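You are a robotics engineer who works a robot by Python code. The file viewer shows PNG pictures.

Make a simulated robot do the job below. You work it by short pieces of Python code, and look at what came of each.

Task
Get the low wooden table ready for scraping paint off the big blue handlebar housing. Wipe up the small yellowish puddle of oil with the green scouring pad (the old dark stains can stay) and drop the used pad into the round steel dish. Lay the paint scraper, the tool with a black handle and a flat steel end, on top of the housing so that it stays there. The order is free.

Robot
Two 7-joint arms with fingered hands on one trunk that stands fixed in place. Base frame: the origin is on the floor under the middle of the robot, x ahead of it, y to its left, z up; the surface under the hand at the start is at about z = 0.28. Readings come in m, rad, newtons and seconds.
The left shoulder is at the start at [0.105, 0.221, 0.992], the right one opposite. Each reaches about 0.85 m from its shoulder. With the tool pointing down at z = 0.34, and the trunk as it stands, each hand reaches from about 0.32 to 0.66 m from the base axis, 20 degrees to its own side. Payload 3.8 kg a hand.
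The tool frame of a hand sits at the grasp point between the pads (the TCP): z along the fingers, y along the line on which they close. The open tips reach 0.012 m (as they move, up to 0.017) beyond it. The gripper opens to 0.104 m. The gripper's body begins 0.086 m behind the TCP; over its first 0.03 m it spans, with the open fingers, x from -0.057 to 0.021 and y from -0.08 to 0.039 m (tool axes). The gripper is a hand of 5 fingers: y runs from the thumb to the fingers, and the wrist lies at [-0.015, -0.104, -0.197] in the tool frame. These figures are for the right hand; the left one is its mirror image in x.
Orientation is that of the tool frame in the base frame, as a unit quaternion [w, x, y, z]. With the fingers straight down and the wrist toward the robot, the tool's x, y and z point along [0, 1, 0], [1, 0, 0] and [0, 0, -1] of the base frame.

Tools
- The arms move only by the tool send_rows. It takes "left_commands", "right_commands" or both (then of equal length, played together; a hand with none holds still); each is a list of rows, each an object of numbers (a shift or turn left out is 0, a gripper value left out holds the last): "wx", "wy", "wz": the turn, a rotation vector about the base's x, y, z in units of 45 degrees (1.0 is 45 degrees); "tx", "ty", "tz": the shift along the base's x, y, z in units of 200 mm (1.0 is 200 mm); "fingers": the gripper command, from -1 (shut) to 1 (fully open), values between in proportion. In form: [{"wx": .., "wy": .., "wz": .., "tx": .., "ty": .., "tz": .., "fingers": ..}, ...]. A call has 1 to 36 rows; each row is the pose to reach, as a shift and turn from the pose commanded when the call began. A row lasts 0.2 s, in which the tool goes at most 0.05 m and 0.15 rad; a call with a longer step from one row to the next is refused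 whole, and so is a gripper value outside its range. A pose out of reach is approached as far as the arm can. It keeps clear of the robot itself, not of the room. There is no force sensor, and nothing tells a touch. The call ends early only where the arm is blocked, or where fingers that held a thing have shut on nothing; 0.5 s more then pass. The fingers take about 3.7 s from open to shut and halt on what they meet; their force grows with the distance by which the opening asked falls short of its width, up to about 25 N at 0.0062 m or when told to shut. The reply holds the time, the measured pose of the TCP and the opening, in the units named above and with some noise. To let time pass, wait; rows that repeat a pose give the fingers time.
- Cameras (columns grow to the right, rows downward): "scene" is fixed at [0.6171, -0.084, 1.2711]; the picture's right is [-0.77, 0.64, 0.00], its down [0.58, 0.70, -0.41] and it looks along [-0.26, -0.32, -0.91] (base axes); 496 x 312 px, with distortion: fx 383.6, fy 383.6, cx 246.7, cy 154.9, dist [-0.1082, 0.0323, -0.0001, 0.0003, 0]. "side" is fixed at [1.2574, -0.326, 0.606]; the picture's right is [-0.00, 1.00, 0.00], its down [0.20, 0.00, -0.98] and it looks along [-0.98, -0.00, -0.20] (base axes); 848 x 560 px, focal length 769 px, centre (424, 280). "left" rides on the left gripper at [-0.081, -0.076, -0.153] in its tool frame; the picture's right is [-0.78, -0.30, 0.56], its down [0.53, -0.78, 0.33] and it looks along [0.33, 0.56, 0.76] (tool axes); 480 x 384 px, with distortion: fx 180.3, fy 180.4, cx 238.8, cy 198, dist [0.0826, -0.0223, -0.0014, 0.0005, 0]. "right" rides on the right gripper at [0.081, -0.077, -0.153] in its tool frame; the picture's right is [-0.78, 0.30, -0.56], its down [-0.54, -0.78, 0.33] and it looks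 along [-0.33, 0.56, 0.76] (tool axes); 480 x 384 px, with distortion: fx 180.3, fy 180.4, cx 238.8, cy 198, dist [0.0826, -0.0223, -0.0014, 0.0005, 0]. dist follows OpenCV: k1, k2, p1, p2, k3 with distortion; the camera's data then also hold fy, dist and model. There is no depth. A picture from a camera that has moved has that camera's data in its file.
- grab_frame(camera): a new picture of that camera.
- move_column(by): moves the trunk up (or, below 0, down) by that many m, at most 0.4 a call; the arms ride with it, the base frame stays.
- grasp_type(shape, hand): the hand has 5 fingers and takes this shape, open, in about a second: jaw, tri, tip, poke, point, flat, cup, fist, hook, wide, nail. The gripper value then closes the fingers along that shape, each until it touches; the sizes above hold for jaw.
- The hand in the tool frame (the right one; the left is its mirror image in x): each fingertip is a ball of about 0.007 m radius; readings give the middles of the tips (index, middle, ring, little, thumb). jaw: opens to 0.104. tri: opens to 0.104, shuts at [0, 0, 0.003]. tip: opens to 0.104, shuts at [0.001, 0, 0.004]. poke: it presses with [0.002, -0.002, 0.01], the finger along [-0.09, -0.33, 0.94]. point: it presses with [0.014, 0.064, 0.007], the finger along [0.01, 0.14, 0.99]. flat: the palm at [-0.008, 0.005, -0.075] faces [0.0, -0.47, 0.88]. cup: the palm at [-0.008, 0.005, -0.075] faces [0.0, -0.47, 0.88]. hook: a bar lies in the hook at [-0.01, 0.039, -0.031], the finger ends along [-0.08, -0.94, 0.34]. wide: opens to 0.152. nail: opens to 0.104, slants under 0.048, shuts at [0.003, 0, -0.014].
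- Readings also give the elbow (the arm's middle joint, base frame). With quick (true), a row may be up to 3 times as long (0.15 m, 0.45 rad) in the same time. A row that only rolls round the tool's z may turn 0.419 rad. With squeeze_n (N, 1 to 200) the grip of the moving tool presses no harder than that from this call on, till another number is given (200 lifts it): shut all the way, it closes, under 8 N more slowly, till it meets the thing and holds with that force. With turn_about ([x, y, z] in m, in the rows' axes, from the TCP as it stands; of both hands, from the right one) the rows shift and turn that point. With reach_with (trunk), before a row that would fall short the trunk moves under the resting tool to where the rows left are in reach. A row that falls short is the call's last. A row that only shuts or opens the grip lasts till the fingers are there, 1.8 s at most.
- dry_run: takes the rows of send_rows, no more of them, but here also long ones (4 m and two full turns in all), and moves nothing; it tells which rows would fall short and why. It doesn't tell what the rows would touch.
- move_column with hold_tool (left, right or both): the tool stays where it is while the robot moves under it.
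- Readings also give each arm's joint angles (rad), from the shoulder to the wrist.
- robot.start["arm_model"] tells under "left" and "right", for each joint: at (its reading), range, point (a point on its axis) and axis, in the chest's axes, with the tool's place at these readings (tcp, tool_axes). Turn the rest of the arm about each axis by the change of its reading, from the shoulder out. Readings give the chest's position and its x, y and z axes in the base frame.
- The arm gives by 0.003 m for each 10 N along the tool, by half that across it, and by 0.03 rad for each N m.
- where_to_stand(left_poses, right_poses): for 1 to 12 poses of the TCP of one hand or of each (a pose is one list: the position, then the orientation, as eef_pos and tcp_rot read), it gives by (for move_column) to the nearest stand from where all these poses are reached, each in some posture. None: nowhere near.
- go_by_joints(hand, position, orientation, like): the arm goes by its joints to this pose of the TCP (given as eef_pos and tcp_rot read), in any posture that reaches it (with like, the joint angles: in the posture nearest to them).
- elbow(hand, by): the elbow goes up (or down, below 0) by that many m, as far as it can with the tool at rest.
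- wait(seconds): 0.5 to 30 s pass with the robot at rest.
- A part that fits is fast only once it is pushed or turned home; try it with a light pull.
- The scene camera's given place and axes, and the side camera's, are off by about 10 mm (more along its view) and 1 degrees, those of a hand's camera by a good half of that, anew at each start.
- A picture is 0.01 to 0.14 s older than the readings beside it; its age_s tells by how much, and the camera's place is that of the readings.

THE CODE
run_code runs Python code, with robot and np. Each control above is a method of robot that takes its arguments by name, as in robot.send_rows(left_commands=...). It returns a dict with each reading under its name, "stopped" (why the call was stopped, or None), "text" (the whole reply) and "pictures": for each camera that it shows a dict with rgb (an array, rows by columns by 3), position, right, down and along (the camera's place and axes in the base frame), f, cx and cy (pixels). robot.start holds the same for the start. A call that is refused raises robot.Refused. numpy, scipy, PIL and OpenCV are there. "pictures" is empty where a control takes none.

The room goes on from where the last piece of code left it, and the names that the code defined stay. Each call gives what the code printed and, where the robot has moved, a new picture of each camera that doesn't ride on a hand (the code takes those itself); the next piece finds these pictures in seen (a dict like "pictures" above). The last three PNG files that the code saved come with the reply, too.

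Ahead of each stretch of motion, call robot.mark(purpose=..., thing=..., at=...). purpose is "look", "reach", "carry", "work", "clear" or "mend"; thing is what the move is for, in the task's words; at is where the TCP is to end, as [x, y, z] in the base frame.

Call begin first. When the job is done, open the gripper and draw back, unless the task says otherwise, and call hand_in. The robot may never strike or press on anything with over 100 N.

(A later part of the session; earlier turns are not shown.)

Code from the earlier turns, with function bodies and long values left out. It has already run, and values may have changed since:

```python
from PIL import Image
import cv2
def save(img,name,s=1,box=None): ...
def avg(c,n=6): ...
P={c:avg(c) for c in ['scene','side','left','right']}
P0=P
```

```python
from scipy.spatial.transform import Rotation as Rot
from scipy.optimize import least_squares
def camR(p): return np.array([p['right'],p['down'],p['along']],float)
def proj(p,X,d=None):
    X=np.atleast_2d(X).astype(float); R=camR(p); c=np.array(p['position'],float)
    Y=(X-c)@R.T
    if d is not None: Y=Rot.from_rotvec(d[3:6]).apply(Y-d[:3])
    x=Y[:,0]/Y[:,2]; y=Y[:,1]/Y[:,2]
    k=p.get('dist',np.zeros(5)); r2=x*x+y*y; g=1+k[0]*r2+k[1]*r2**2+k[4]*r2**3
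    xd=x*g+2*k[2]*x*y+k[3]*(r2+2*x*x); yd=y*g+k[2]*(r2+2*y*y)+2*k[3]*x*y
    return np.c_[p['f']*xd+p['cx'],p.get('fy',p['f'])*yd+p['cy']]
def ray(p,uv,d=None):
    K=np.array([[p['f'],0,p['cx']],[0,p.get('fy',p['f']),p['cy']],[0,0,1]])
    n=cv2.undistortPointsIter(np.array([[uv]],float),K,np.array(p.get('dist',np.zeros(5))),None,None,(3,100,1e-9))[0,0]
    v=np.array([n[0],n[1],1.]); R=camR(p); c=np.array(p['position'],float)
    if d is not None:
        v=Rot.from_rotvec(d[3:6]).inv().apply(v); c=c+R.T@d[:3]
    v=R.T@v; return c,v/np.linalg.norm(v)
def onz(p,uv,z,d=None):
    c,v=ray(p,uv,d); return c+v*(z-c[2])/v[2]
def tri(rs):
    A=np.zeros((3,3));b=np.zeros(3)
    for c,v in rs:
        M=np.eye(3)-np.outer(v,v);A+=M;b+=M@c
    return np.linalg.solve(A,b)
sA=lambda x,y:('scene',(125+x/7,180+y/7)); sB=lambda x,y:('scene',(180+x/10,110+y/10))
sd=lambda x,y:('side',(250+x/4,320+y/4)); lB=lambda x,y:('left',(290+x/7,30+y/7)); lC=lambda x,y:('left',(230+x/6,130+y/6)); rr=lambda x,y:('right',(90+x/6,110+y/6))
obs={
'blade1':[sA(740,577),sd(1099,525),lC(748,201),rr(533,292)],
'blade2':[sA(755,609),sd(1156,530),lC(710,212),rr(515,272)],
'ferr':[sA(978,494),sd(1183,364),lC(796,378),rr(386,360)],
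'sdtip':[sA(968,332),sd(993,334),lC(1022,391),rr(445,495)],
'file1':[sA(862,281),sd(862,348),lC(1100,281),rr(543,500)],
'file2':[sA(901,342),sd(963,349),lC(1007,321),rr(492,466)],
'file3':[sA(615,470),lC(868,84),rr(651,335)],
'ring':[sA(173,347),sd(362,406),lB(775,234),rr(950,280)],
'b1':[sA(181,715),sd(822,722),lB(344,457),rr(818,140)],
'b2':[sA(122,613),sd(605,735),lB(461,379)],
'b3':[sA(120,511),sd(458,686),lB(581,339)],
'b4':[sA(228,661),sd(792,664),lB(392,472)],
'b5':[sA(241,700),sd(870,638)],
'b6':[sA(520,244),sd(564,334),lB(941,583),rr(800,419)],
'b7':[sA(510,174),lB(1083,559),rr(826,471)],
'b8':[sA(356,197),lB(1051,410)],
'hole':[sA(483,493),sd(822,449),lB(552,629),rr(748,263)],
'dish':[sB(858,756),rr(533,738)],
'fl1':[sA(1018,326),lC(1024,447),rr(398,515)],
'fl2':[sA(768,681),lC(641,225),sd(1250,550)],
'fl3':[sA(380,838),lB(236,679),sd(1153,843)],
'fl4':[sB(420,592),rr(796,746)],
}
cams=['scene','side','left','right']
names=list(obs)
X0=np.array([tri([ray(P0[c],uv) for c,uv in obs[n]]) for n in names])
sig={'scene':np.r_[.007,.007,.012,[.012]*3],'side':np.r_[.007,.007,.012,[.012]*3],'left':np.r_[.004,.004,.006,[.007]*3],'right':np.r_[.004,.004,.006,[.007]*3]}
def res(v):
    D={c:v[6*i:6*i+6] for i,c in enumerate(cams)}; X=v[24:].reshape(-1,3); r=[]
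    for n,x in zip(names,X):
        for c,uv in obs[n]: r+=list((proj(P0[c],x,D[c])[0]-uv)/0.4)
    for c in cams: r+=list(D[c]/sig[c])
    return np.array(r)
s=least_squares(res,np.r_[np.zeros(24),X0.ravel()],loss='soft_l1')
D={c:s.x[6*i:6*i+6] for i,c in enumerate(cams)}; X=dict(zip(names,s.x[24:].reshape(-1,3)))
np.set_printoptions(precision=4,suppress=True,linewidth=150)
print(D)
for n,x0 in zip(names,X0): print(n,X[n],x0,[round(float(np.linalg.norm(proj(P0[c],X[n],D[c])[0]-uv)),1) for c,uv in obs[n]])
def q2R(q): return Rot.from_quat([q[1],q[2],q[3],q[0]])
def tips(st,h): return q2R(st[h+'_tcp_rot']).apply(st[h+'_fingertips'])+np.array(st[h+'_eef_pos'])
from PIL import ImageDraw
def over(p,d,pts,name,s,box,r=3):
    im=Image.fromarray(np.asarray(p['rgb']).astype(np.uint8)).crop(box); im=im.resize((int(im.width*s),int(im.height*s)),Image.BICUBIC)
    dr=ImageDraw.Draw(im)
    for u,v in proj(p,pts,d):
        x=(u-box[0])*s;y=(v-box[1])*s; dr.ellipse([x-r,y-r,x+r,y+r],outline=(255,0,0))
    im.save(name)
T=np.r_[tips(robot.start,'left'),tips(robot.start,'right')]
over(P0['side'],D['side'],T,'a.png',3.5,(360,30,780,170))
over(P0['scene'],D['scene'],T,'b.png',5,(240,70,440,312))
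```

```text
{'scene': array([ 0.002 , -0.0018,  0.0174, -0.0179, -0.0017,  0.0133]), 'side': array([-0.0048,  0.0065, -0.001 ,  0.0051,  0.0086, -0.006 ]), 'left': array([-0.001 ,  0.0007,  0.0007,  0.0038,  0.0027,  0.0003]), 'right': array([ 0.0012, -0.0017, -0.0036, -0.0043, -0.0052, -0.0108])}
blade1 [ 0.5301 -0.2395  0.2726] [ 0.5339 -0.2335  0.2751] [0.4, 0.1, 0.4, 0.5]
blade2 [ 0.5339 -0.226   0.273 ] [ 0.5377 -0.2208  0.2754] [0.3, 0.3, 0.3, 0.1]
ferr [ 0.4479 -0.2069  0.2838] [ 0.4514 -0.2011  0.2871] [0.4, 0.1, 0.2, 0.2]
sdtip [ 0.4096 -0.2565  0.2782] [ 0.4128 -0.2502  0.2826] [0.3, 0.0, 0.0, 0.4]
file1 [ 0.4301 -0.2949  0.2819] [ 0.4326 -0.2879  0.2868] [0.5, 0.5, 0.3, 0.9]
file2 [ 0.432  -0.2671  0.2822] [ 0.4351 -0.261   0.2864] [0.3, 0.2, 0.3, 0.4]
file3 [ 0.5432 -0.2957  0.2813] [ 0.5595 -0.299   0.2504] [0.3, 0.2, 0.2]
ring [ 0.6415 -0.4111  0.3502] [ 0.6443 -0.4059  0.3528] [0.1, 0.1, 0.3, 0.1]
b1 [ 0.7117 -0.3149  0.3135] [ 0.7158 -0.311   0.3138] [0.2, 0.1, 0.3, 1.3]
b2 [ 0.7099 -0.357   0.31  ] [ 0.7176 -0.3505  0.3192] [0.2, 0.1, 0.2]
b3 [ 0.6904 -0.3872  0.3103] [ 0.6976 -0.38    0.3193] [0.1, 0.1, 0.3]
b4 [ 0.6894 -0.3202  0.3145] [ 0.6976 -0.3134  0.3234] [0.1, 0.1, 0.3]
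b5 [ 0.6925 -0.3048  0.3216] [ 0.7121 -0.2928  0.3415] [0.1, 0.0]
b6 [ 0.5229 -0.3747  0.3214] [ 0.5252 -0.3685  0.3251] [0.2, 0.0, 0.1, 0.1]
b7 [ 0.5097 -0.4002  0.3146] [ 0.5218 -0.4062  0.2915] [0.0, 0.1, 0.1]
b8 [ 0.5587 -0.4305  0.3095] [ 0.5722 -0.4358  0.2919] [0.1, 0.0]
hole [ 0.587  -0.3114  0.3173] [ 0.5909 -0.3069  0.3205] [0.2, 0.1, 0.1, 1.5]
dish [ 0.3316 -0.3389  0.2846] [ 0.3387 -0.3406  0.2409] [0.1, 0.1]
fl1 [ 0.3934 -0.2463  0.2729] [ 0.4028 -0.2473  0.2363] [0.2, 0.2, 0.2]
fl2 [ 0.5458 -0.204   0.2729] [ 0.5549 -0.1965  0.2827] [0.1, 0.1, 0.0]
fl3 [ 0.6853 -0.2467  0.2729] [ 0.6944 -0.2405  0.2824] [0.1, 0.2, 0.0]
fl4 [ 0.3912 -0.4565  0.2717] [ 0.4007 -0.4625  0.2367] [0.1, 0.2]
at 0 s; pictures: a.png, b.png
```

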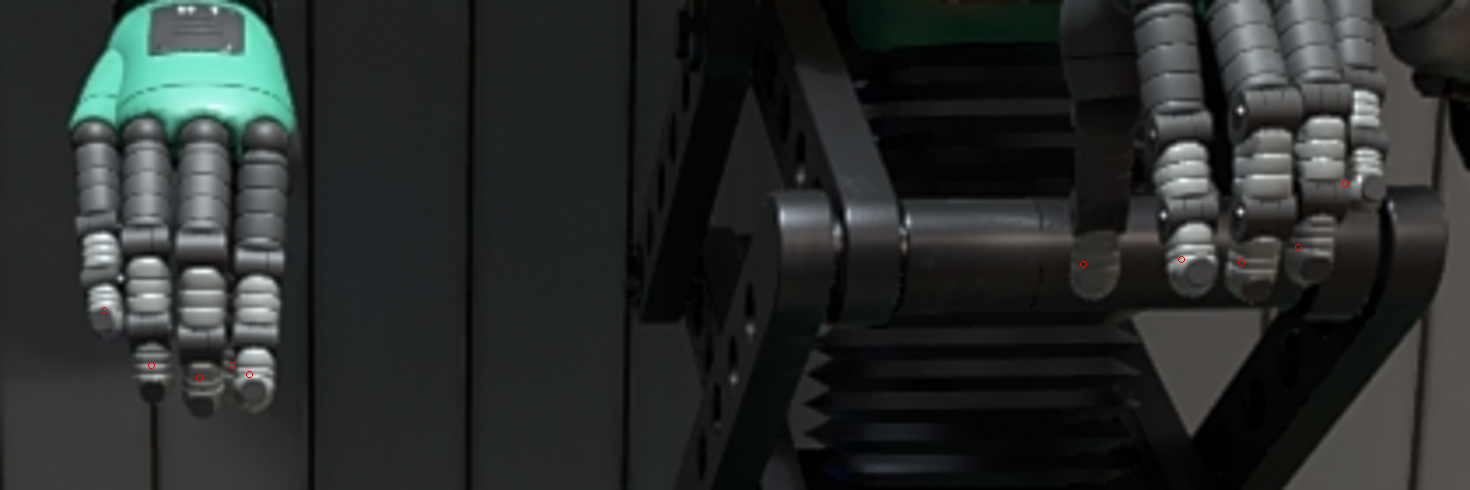

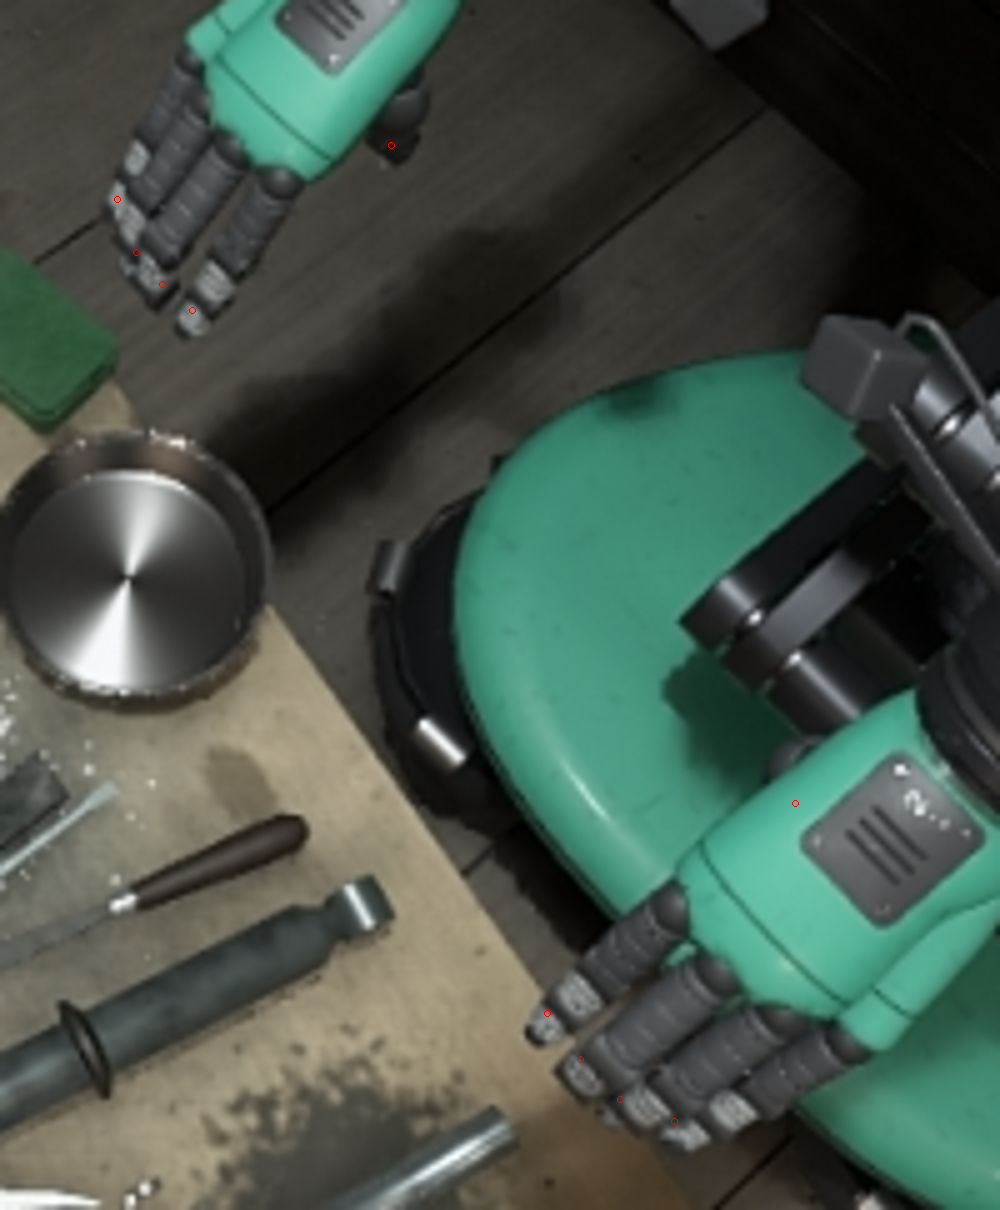

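```python
TL=tips(robot.start,'left');TR=tips(robot.start,'right')
sF=lambda x,y:('side',(360+x/3.5,30+y/3.5)); cF=lambda x,y:('scene',(240+x/5,70+y/5))
anch=[(TL[0],sF(1193,272)),(TL[1],sF(1252,277)),(TL[2],sF(1310,261)),(TL[3],sF(1366,186)),(TL[4],sF(1096,277)),
(TR[0],sF(255,390)),(TR[1],sF(201,394)),(TR[2],sF(152,381)),(TR[3],sF(105,320)),
(TR[0],cF(192,320)),(TR[4],cF(397,148)),(TL[0],cF(544,1029))]
def res(v):
    D={c:v[6*i:6*i+6] for i,c in enumerate(cams)}; X=v[24:].reshape(-1,3); r=[]
    for n,x in zip(names,X):
        for c,uv in obs[n]: r+=list((proj(P0[c],x,D[c])[0]-uv)/0.4)
    for x,(c,uv) in anch: r+=list((proj(P0[c],x,D[c])[0]-uv)/1.5)
    for c in cams: r+=list(D[c]/sig[c])
    zz=np.array([X[names.index(n)][2] for n in['fl1','fl2','fl3','fl4']]); r+=list((zz-zz.mean())/0.0005)
    return np.array(r)
s=least_squares(res,s.x,loss='soft_l1')
D={c:s.x[6*i:6*i+6] for i,c in enumerate(cams)}; X=dict(zip(names,s.x[24:].reshape(-1,3)))
print(D)
for n in names: print(n,X[n],[round(float(np.linalg.norm(proj(P0[c],X[n],D[c])[0]-uv)),1) for c,uv in obs[n]])
for x,(c,uv) in anch: print(proj(P0[c],x,D[c])[0]-uv)
def T3(*o): return tri([ray(P0[c],uv,D[c]) for c,uv in o])
print('pad', T3(sB(688,432),sd(418,150)),T3(sB(452,228),sd(117,163)),T3(sB(603,85),sd(128,103)),T3(sB(843,285),sd(414,92)))
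def ortho(p,d,z,name,xr=(0.2,0.78),yr=(-0.62,-0.08),s=2000,polys=[]):
    xs=np.arange(xr[1],xr[0],-1/s); ys=np.arange(yr[1],yr[0],-1/s)
    YY,XX=np.meshgrid(ys,xs); uv=proj(p,np.c_[XX.ravel(),YY.ravel(),np.full(XX.size,z)],d)-0.5
    im=cv2.remap(np.asarray(p['rgb']).astype(np.uint8),uv[:,0].reshape(XX.shape).astype(np.float32),uv[:,1].reshape(XX.shape).astype(np.float32),cv2.INTER_CUBIC)
    im=Image.fromarray(im); dr=ImageDraw.Draw(im,'RGBA')
    st=0.05 if s<3000 else 0.02
    for x in np.arange(np.ceil(xr[0]/st)*st,xr[1],st):
        dr.line([0,(xr[1]-x)*s,im.width,(xr[1]-x)*s],fill=(255,255,0,70)); dr.text((2,(xr[1]-x)*s),'%.2f'%x,fill=(255,255,0))
    for y in np.arange(np.ceil(yr[0]/st)*st,yr[1],st):
        dr.line([(yr[1]-y)*s,0,(yr[1]-y)*s,im.height],fill=(255,255,0,70)); dr.text(((yr[1]-y)*s,2),'%.2f'%y,fill=(255,255,0))
    for pl in polys:
        dr.line([((yr[1]-q[1])*s,(xr[1]-q[0])*s) for q in pl],fill=(255,0,0,255))
    im.save(name)
zt=np.mean([X[n][2] for n in['fl1','fl2','fl3','fl4']]);print(zt)
ortho(P0['scene'],D['scene'],zt,'a.png')
ortho(P0['scene'],D['scene'],zt+0.035,'b.png')
ortho(P0['right'],D['right'],zt,'c.png')
```

```text
{'scene': array([ 0.0032, -0.0038,  0.0214, -0.0195, -0.0011,  0.0155]), 'side': array([-0.0036,  0.0023,  0.0079,  0.0031,  0.011 , -0.0066]), 'left': array([-0.0001, -0.0004, -0.0016,  0.0047,  0.001 ,  0.0032]), 'right': array([ 0.0027, -0.002 , -0.0045, -0.005 , -0.0073, -0.0079])}
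blade1 [ 0.5268 -0.2411  0.2796] [0.4, 0.1, 0.4, 0.5]
blade2 [ 0.5306 -0.2278  0.28  ] [0.3, 0.3, 0.3, 0.1]
ferr [ 0.4454 -0.209   0.2908] [0.4, 0.1, 0.2, 0.2]
sdtip [ 0.4076 -0.2582  0.2854] [0.3, 0.0, 0.1, 0.4]
file1 [ 0.428  -0.2961  0.2891] [0.4, 0.5, 0.3, 0.9]
file2 [ 0.4298 -0.2686  0.2894] [0.3, 0.2, 0.3, 0.4]
file3 [ 0.54   -0.2967  0.2882] [0.3, 0.2, 0.2]
ring [ 0.6378 -0.4107  0.3565] [0.1, 0.1, 0.3, 0.1]
b1 [ 0.707  -0.3154  0.3198] [0.2, 0.1, 0.2, 1.3]
b2 [ 0.7053 -0.3571  0.3164] [0.2, 0.1, 0.2]
b3 [ 0.686  -0.387   0.3168] [0.1, 0.1, 0.2]
b4 [ 0.6849 -0.3206  0.3208] [0.2, 0.1, 0.3]
b5 [ 0.6879 -0.3054  0.3278] [0.1, 0.0]
b6 [ 0.5201 -0.375   0.3281] [0.2, 0.1, 0.1, 0.2]
b7 [ 0.5071 -0.4002  0.3214] [0.1, 0.1, 0.1]
b8 [ 0.5557 -0.4301  0.3164] [0.1, 0.1]
hole [ 0.5835 -0.3121  0.3238] [0.2, 0.1, 0.1, 1.5]
dish [ 0.3306 -0.3398  0.292 ] [0.1, 0.1]
fl1 [ 0.3916 -0.2482  0.2798] [0.2, 0.2, 0.2]
fl2 [ 0.5423 -0.2059  0.2798] [0.1, 0.1, 0.1]
fl3 [ 0.6806 -0.248   0.2797] [0.1, 0.2, 0.1]
fl4 [ 0.3899 -0.456   0.2797] [0.1, 0.1]
[0.1809 0.0311]
[ 0.7002 -0.5088]
[ 0.5782 -0.3992]
[-1.814  2.407]
[-0.401  -0.3848]
[-0.9315 -0.5013]
[ 0.0758 -0.557 ]
[ 0.1877 -0.4932]
[0.2803 1.0188]
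[ 0.0593 -0.3269]
[-0.9329  0.8285]
[ 0.6835 -0.2   ]
pad [ 0.3116 -0.4343  0.3121] [ 0.3227 -0.5268  0.3111] [ 0.2614 -0.5355  0.3129] [ 0.2501 -0.442   0.3135]
0.2797438185411282
at 0 s; pictures: a.png, b.png, c.png
```

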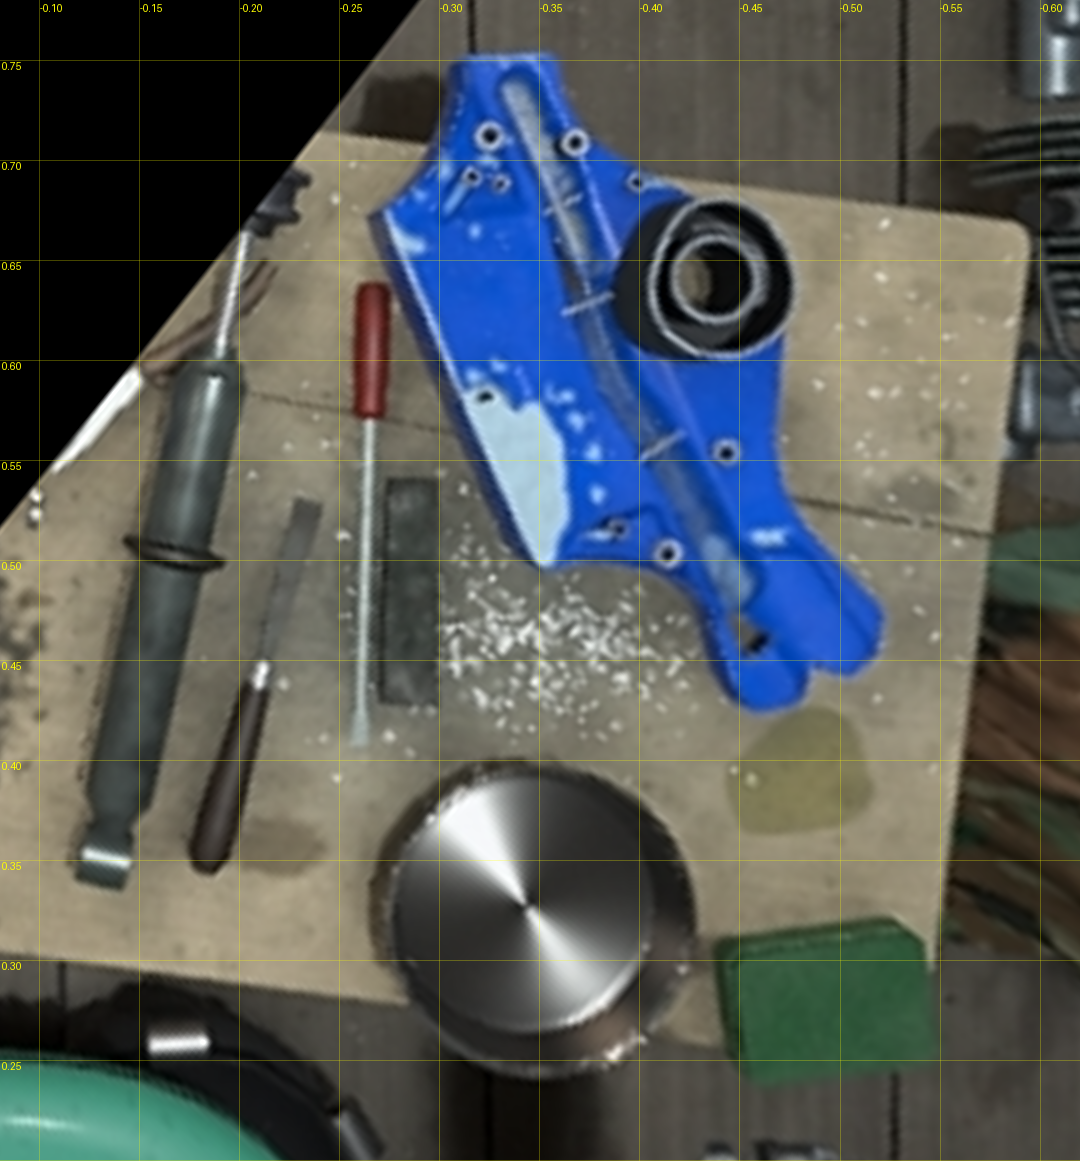

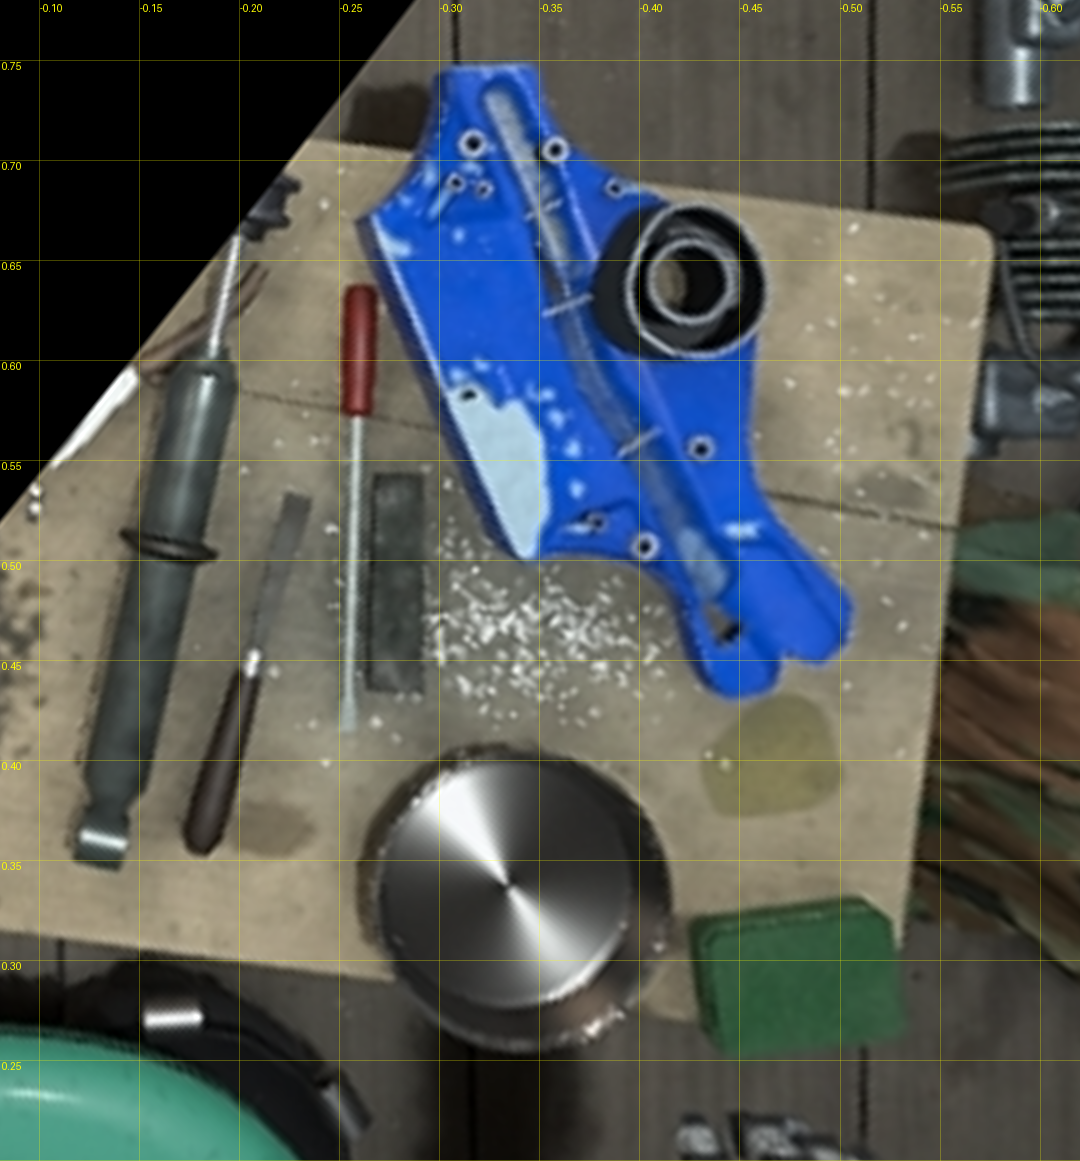

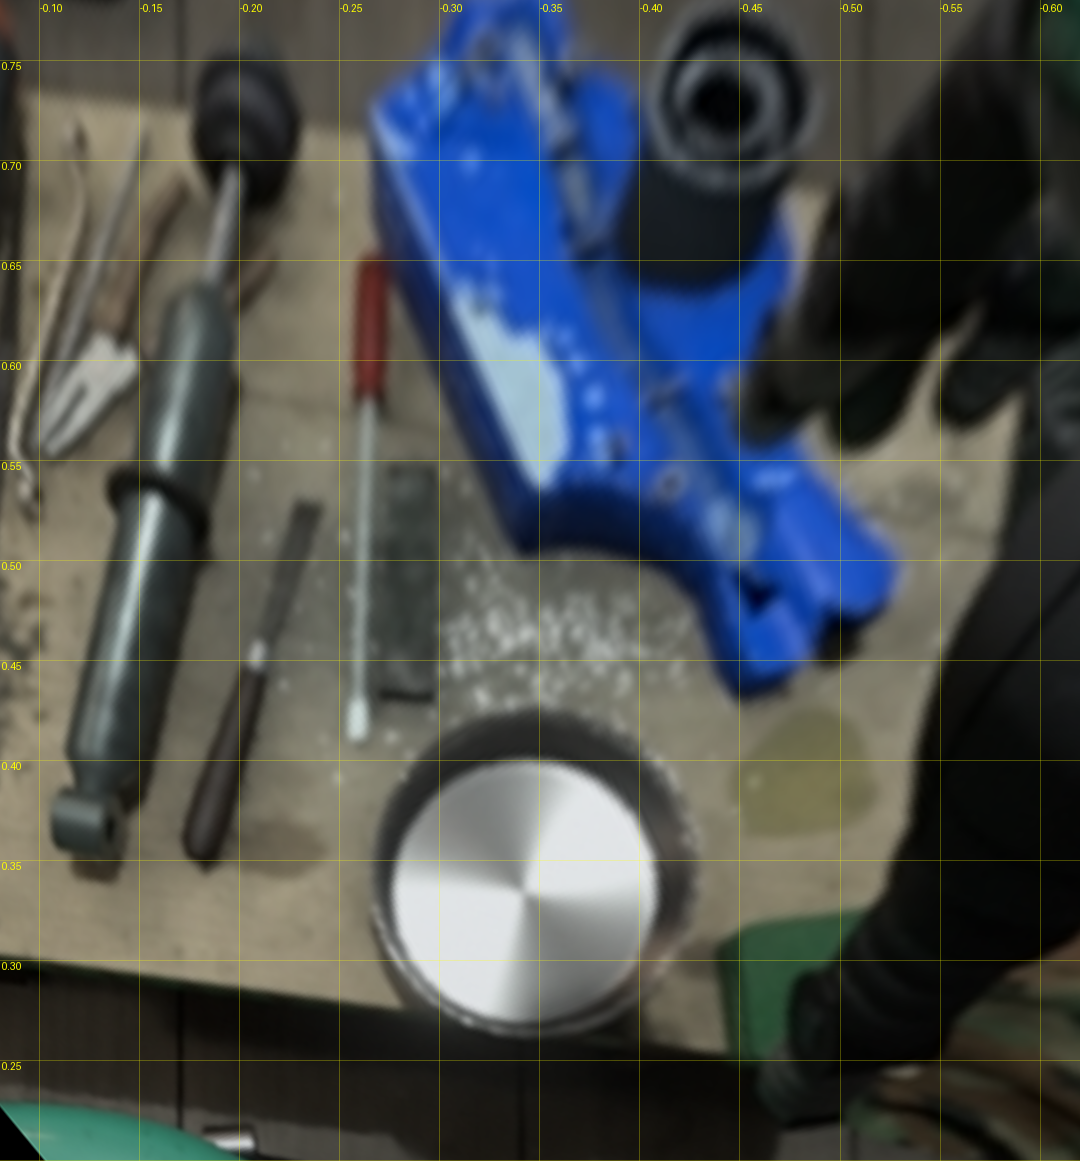

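```python
def Rt(yaw):
    a=np.radians(yaw); y=np.array([np.cos(a),np.sin(a),0]); z=np.array([0,0,-1.]); return Rot.from_matrix(np.c_[np.cross(y,z),y,z])
def R2q(R): q=R.as_quat(); return [float(q[3]),float(q[0]),float(q[1]),float(q[2])]
def pose(p,yaw): return [float(v) for v in p]+R2q(Rt(yaw))
pp=[pose([.2865,-.4847,.30],7),pose([.385,-.485,.298],-65),pose([.33,-.50,.298],-65),pose([.332,-.338,.32],-75)]
ps=[pose([.39,-.195,.293],-106),pose([.555,-.35,.33],-68),pose([.555,-.35,.38],-68)]
ps2=[pose([.39,-.195,.293],74),pose([.555,-.35,.33],112)]
for q in (pp,ps,ps2,pp+ps): print(robot.where_to_stand(right_poses=q)['text'])
for n,o in {
'fleck1':[sA(500,293),sd(582,417),lB(863,604),rr(800,378)],
'fleck2':[sA(458,330),sd(588,455),lB(806,576)],
'fleck3':[sA(434,376),sd(620,481),lB(738,571)],
'fleck4':[sA(417,408),sd(640,500),lB(692,563)],
'fleck5':[sA(302,648),lB(404,536),rr(781,181)],
'cornerNear':[sA(620,287),sd(720,307),lB(860,706),rr(733,412)],
'cornerFar':[sA(360,768),sd(1068,606),lB(268,588),rr(728,101)],
'patchpt':[sA(449,434),sd(697,480),lB(645,594)],
'rib2a':[sA(327,479),sd(638,580),lB(605,503)],
'rib3a':[sA(229,586),sd(676,684),lB(492,457)],
'rib3b':[sA(180,566),sd(586,704),lB(518,415)],
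'rib1a':[sA(431,277),lB(898,528)],
'rib1b':[sA(367,259),lB(944,458)],
'hend':[sA(1236,389),sd(1232,238),lC(912,640),rr(148,492)],
'shockeye':[sA(1308,495),lC(735,672),rr(30,375)],
}.items():
    x=T3(*o);print(n,x,[round(float(np.linalg.norm(proj(P0[c],x,D[c])[0]-uv)),1) for c,uv in o])
save(P0['side']['rgb'],'a.png',10,(500,350,640,470))
ortho(P0['left'],D['left'],0.291,'b.png',(0.32,0.56),(-0.30,-0.10),5000)
ortho(P0['scene'],D['scene'],0.291,'c.png',(0.32,0.56),(-0.30,-0.10),5000)
```

```text
by: 0.0
by: None
by: None
by: None
fleck1 [ 0.5393 -0.368   0.3174] [1.4, 3.8, 2.6, 2.9]
fleck2 [ 0.5554 -0.3679  0.311 ] [0.1, 0.4, 0.2]
fleck3 [ 0.5713 -0.3596  0.3108] [0.2, 0.4, 0.2]
fleck4 [ 0.5831 -0.3542  0.3112] [0.1, 0.0, 0.2]
fleck5 [ 0.6629 -0.3106  0.3129] [0.2, 0.1, 0.2]
cornerNear [ 0.5005 -0.34    0.3278] [0.7, 3.8, 0.8, 1.2]
cornerFar [ 0.67   -0.2643  0.3265] [0.8, 0.7, 0.4, 0.3]
patchpt [ 0.5802 -0.3394  0.3146] [0.4, 1.7, 0.5]
rib2a [ 0.6232 -0.3537  0.3106] [0.2, 0.7, 0.5]
rib3a [ 0.6709 -0.3449  0.3101] [0.4, 1.1, 1.0]
rib3b [ 0.6804 -0.3613  0.3099] [0.4, 0.8, 0.2]
rib1a [ 0.5515 -0.3894  0.313 ] [0.0, 0.0]
rib1b [ 0.5654 -0.4109  0.3103] [0.3, 0.5]
hend [ 0.3472 -0.1794  0.2936] [0.5, 0.7, 1.1, 1.2]
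shockeye [ 0.3577 -0.1316  0.3093] [0.5, 0.5, 0.1]
at 0 s; pictures: scene, side, a.png, b.png, c.png
```

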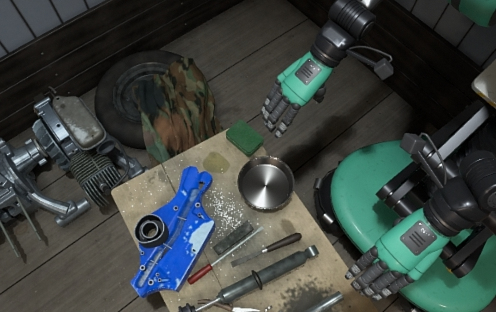

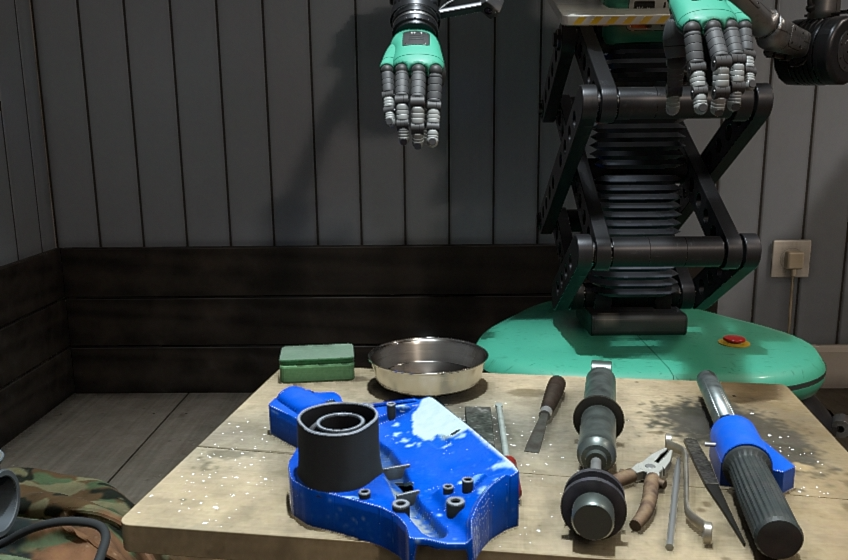

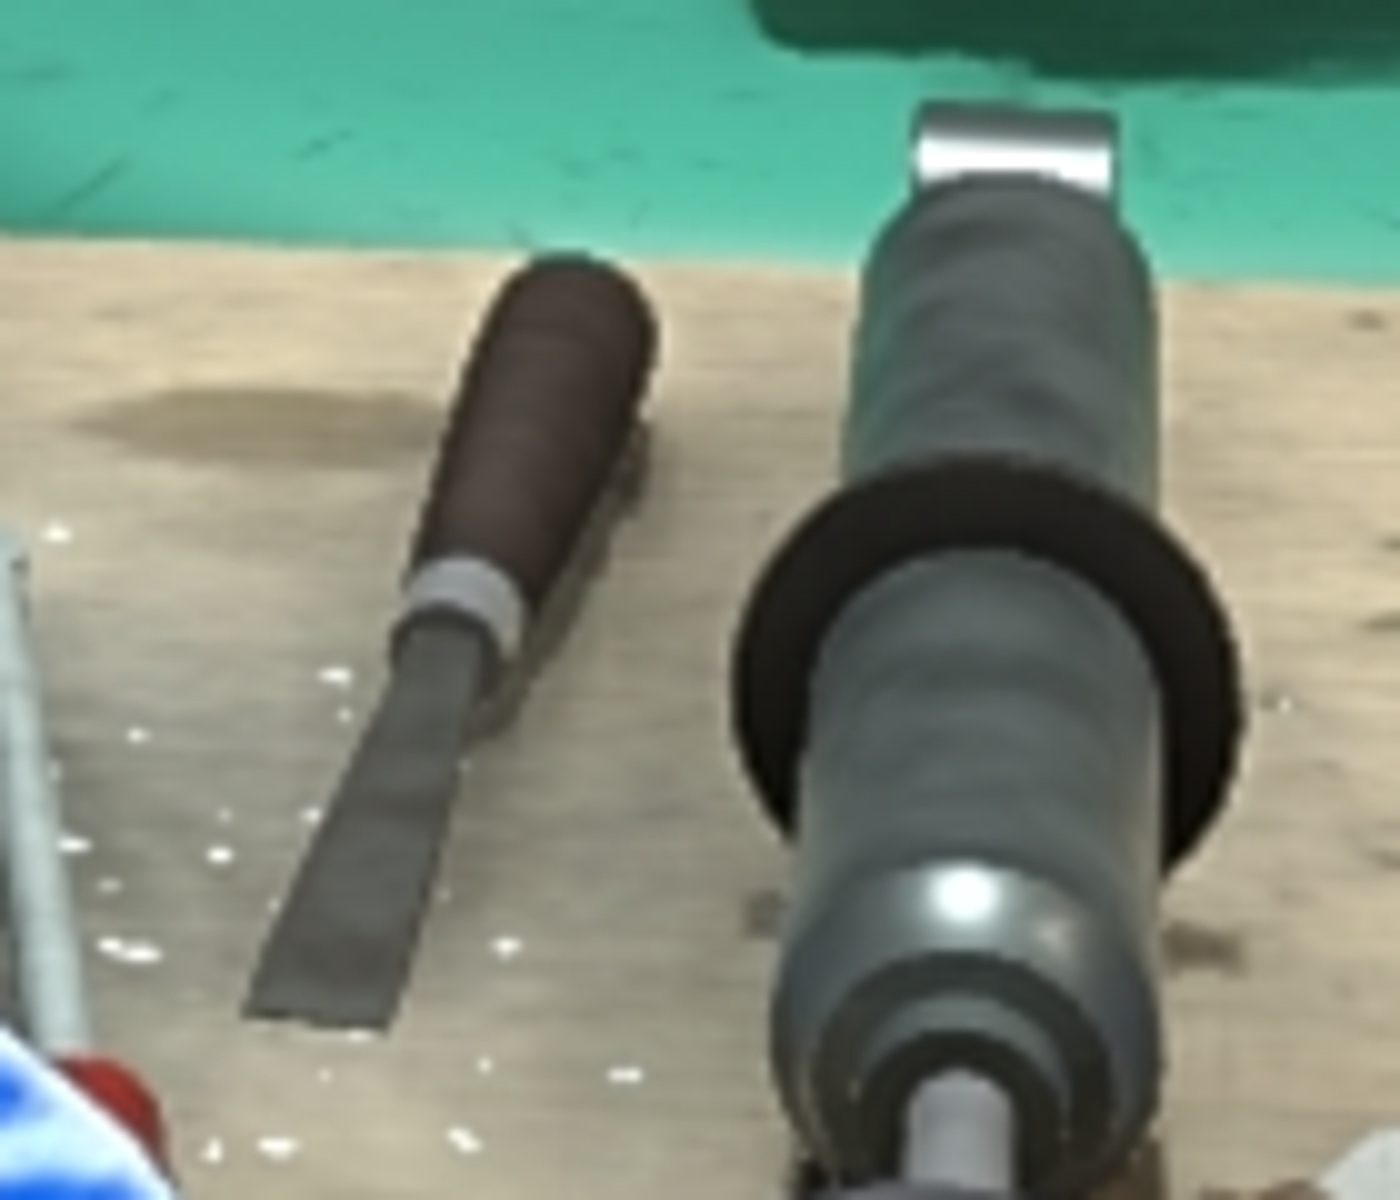

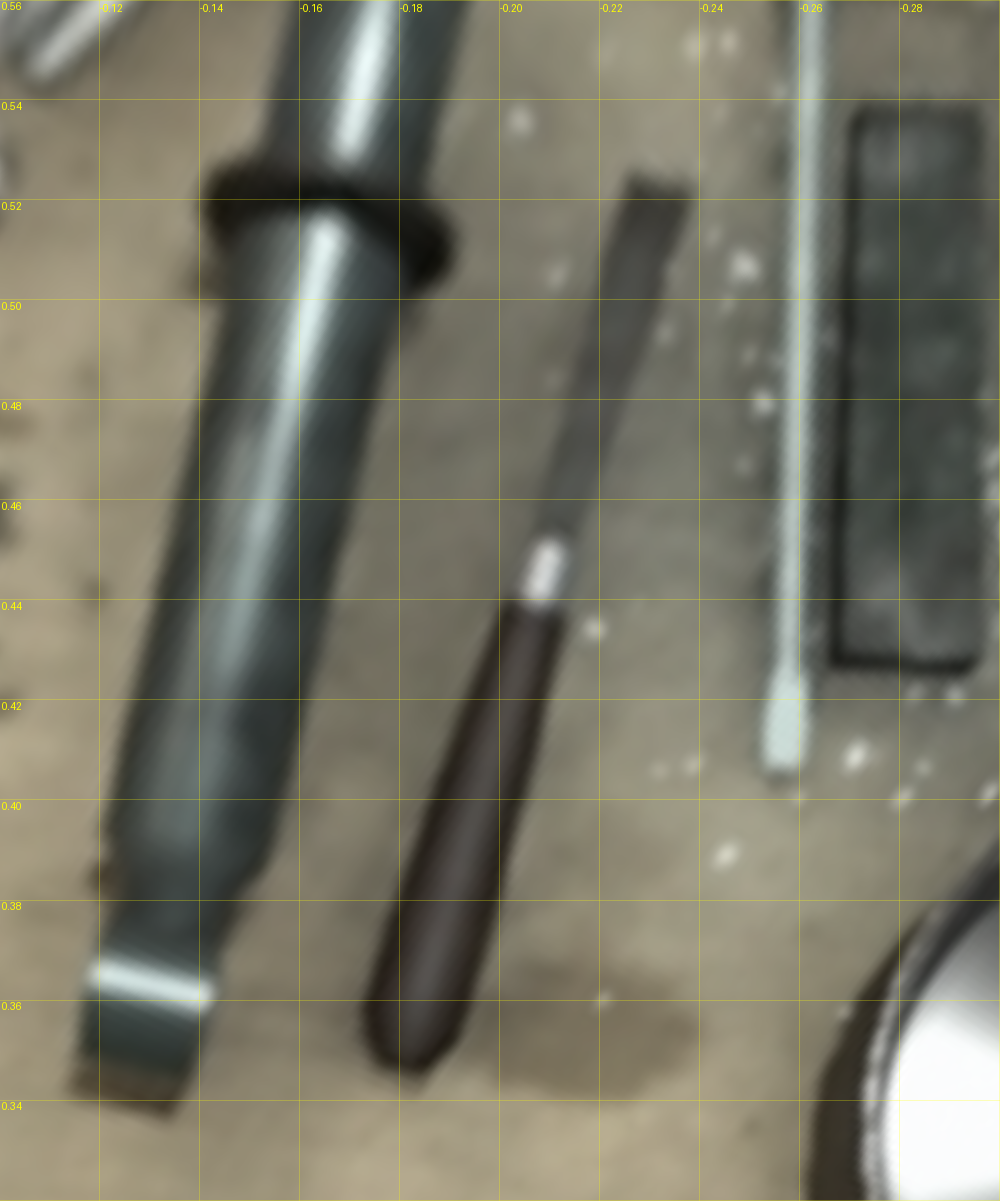

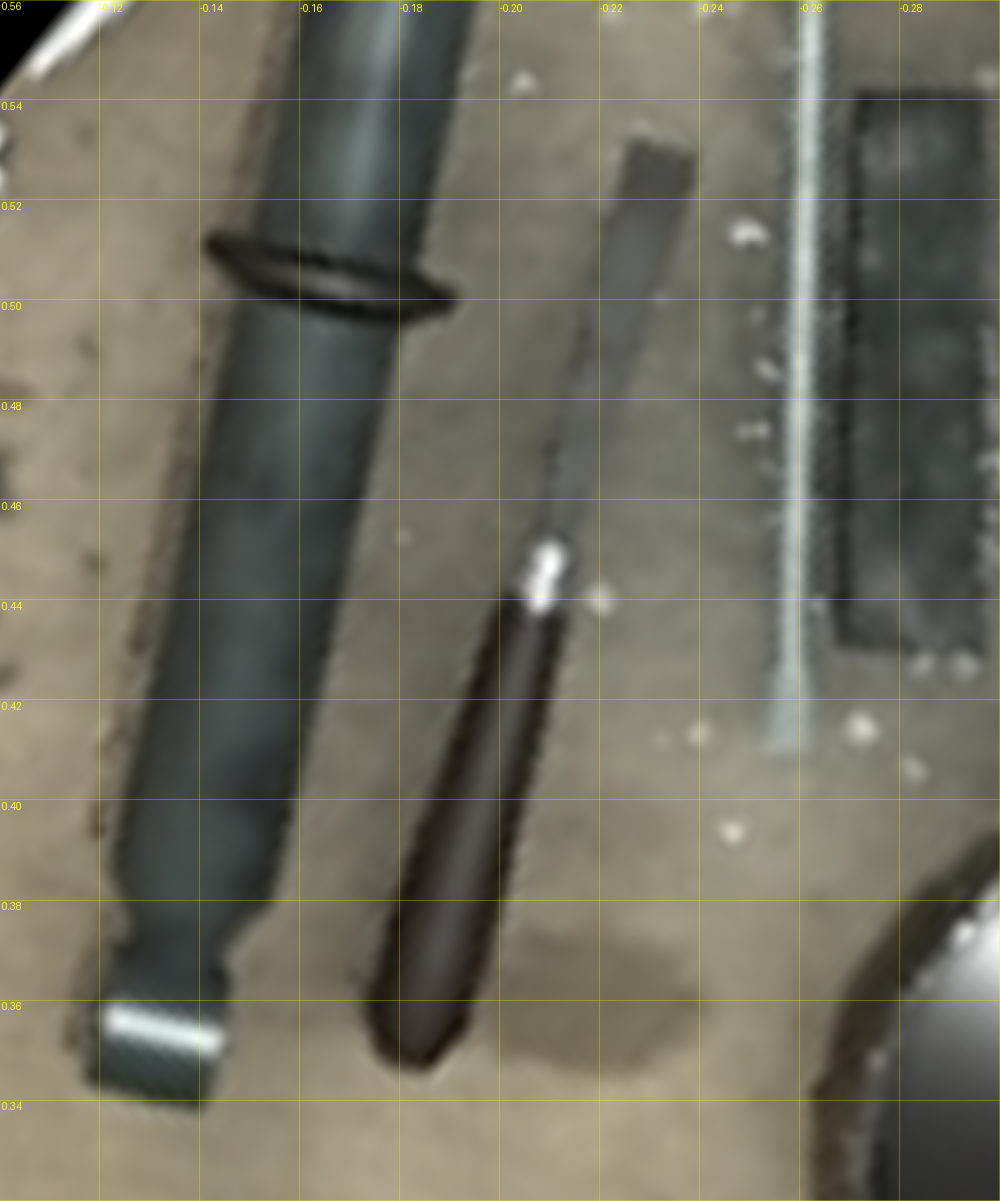

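```python
for q in ps+ps2: print('R',q[:3],robot.where_to_stand(right_poses=[q])['text'],'L',robot.where_to_stand(left_poses=[q])['text'])
AM=robot.start['arm_model']
def fk(h,q,st=robot.start):
    m=AM[h]; R=np.eye(3); t=np.zeros(3); pts=[]
    for i in range(7):
        a=np.array(m['axis'][i]);a/=np.linalg.norm(a);p=np.array(m['point'][i]); pts.append(R@p+t)
        Ri=Rot.from_rotvec(a*(q[i]-m['at'][i])).as_matrix(); t=t+R@(p-Ri@p); R=R@Ri
    C=np.array(st['chest axes']).T; c=np.array(st['chest position'])
    return C@(R@np.array(m['tcp'])+t)+c, C@R@np.array(m['tool_axes']).T, np.array(pts)@C.T+c
def ik(h,p,R,q0,st=robot.start):
    lo,hi=np.array(AM[h]['range']).T
    def f(q):
        x,M,_=fk(h,q,st); return np.r_[(x-p)*100,Rot.from_matrix(M@R.as_matrix().T).as_rotvec()*20,(q-q0)*0.03]
    s=least_squares(f,np.clip(q0,lo+.031,hi-.031),bounds=(lo+.03,hi-.03)); return s.x,np.linalg.norm(s.fun[:3])/100,np.linalg.norm(s.fun[3:6])/20
q=np.array(AM['right']['at'])
print(fk('right',q))
for ps_ in pp+ps+ps2:
    q,e,er=ik('right',np.array(ps_[:3]),q2R(ps_[3:]),q); print(ps_[:3],q,round(e,4),round(er,3),fk('right',q)[2][3])
```

```text
R [0.39, -0.195, 0.293] by: None L by: None
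R [0.555, -0.35, 0.33] by: None L by: None
R [0.555, -0.35, 0.38] by: 0.0 L by: None
R [0.39, -0.195, 0.293] by: 0.0 L by: None
R [0.555, -0.35, 0.33] by: None L by: None
(array([ 0.2646, -0.3394,  0.5865]), array([[-0.0019,  1.    , -0.0008],
       [ 1.    ,  0.0019, -0.0006],
       [-0.0005, -0.0008, -1.    ]]), array([[ 0.1049, -0.1526,  0.9928],
       [ 0.1049, -0.2216,  0.9928],
       [ 0.0268, -0.257 ,  0.975 ],
       [-0.144 , -0.3531,  0.9096],
       [-0.0511, -0.3657,  0.854 ],
       [ 0.1603, -0.3545,  0.7838],
       [ 0.1934, -0.3544,  0.7398]]))
[0.2865, -0.4847, 0.3] [ 0.021   0.8643 -0.571   0.9379  0.1276  0.3164  0.7685] 0.0 0.0 [ 0.0646 -0.4334  0.7935]
[0.385, -0.485, 0.298] [ 0.2092  0.4495 -0.1504  1.003  -0.3441 -0.6875  1.646 ] 0.0 0.0 [ 0.0984 -0.3445  0.7263]
[0.33, -0.5, 0.298] [ 0.0389  0.4897 -0.1025  1.1113 -0.3506 -0.6482  1.6954] 0.0 0.0 [ 0.0553 -0.3563  0.7367]
[0.332, -0.338, 0.32] [-0.0205  0.2226 -0.1859  1.4116 -0.5834 -1.0833  1.8635] 0.0 0.0 [ 0.0302 -0.2808  0.7151]
[0.39, -0.195, 0.293] [ 0.4859 -0.1595 -0.191   0.7418 -0.6982 -1.3517  2.3985] 0.0 0.0 [ 0.1744 -0.1696  0.7123]
[0.555, -0.35, 0.33] [ 0.7673  0.1332 -0.2358  0.5486 -0.5526 -0.8755  1.7128] 0.0 0.0 [ 0.2505 -0.2535  0.7399]
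[0.555, -0.35, 0.38] [ 0.5995  0.183  -0.1935  0.9737 -0.4604 -1.0871  1.5441] 0.0 0.0 [ 0.206  -0.2691  0.7213]
[0.39, -0.195, 0.293] [ 0.6614  0.625  -1.2101  0.9718 -1.0947  0.4906  1.3276] 0.0 0.0 [ 0.1939 -0.37    0.7556]
[0.555, -0.35, 0.33] [ 1.1226  0.3934 -1.3961  0.1909 -1.0384  1.0722  0.6178] 0.0491 0.234 [ 0.306  -0.3065  0.7964]
at 0 s; pictures: scene, side
```

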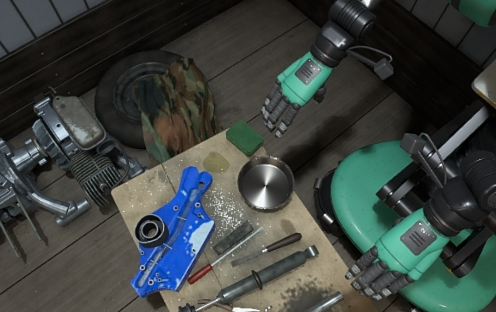

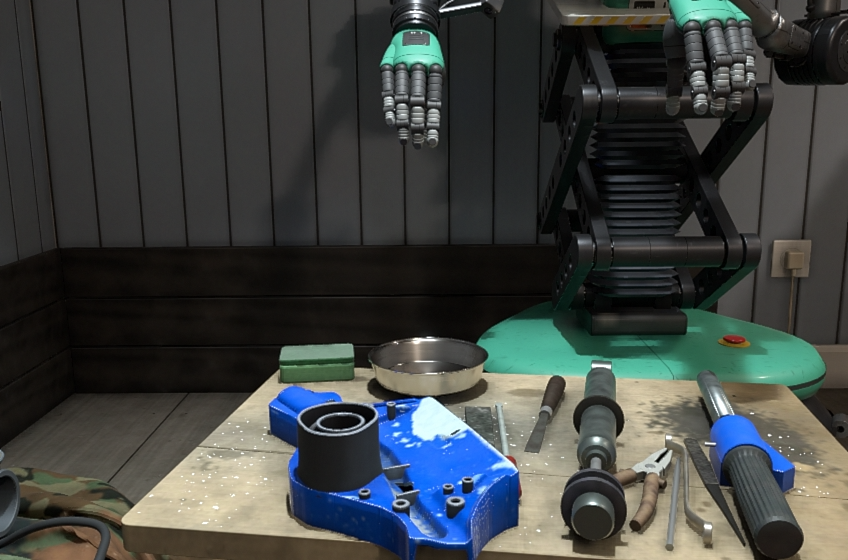

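```python
cmd={'right':[np.array([0.265,-0.3393,0.586]),Rt(0)],'left':[np.array(robot.start['left_eef_pos']),Rt(0)]}
def row(h,p,R,f=None):
    p0,R0=cmd[h]; d=(np.array(p)-p0)/0.2; w=(R*R0.inv()).as_rotvec()/(np.pi/4)
    r=dict(tx=d[0],ty=d[1],tz=d[2],wx=w[0],wy=w[1],wz=w[2])
    if f is not None: r['fingers']=f
    return {k:float(v) for k,v in r.items()}
def dry(h,L):
    try: r=robot.dry_run(**{h+'_commands':[row(h,p,R) for p,R in L]}); return r['text']
    except robot.Refused as e: return 'REF '+str(e)
pre=[([.2865,-.4847,.36],Rt(7)),([.2865,-.4847,.30],Rt(7)),([.33,-.5,.33],Rt(-65)),([.33,-.5,.298],Rt(-65)),([.385,-.485,.298],Rt(-65)),([.332,-.338,.37],Rt(-75)),([.332,-.338,.32],Rt(-75))]
print(dry('right',pre))
print(dry('right',pre+[([.39,-.195,.36],Rt(-106)),([.39,-.195,.293],Rt(-106))]))
print(dry('right',pre+[([.555,-.35,.38],Rt(-68)),([.555,-.35,.33],Rt(-68))]))
print(dry('right',pre+[([.36,-.26,.38],Rt(0)),([.39,-.195,.36],Rt(74)),([.39,-.195,.293],Rt(74))]))
print(dry('left',[([.39,-.195,.36],Rt(-106)),([.39,-.195,.293],Rt(-106))]))
```

```text
every row is in reach
right fingertips at the last pose, as now bent (base frame): [[0.353, -0.392, 0.317], [0.337, -0.397, 0.316], [0.32, -0.402, 0.32], [0.305, -0.404, 0.339], [0.317, -0.281, 0.318]]
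every row is in reach
right fingertips at the last pose, as now bent (base frame): [[0.38, -0.252, 0.29], [0.363, -0.248, 0.289], [0.347, -0.244, 0.293], [0.333, -0.238, 0.312], [0.406, -0.138, 0.291]]
every row is in reach
right fingertips at the last pose, as now bent (base frame): [[0.582, -0.401, 0.327], [0.567, -0.408, 0.326], [0.551, -0.415, 0.33], [0.537, -0.419, 0.349], [0.533, -0.295, 0.328]]
every row is in reach
right fingertips at the last pose, as now bent (base frame): [[0.4, -0.137, 0.29], [0.417, -0.141, 0.289], [0.433, -0.146, 0.293], [0.447, -0.152, 0.312], [0.374, -0.251, 0.291]]
left hand would fall short: row 1, 2 (row 1: the arm would meet the robot's body; short by 0.009 m and 0.052 rad; the last pose is in reach with the trunk moved by -0.05 m; with reach_with the robot looks for a place from which the rows are in reach)
left fingertips at the last pose, as now bent (base frame): [[0.368, -0.25, 0.291], [0.385, -0.255, 0.29], [0.401, -0.261, 0.294], [0.416, -0.262, 0.313], [0.406, -0.139, 0.292]]
at 0 s; pictures: scene, side
```

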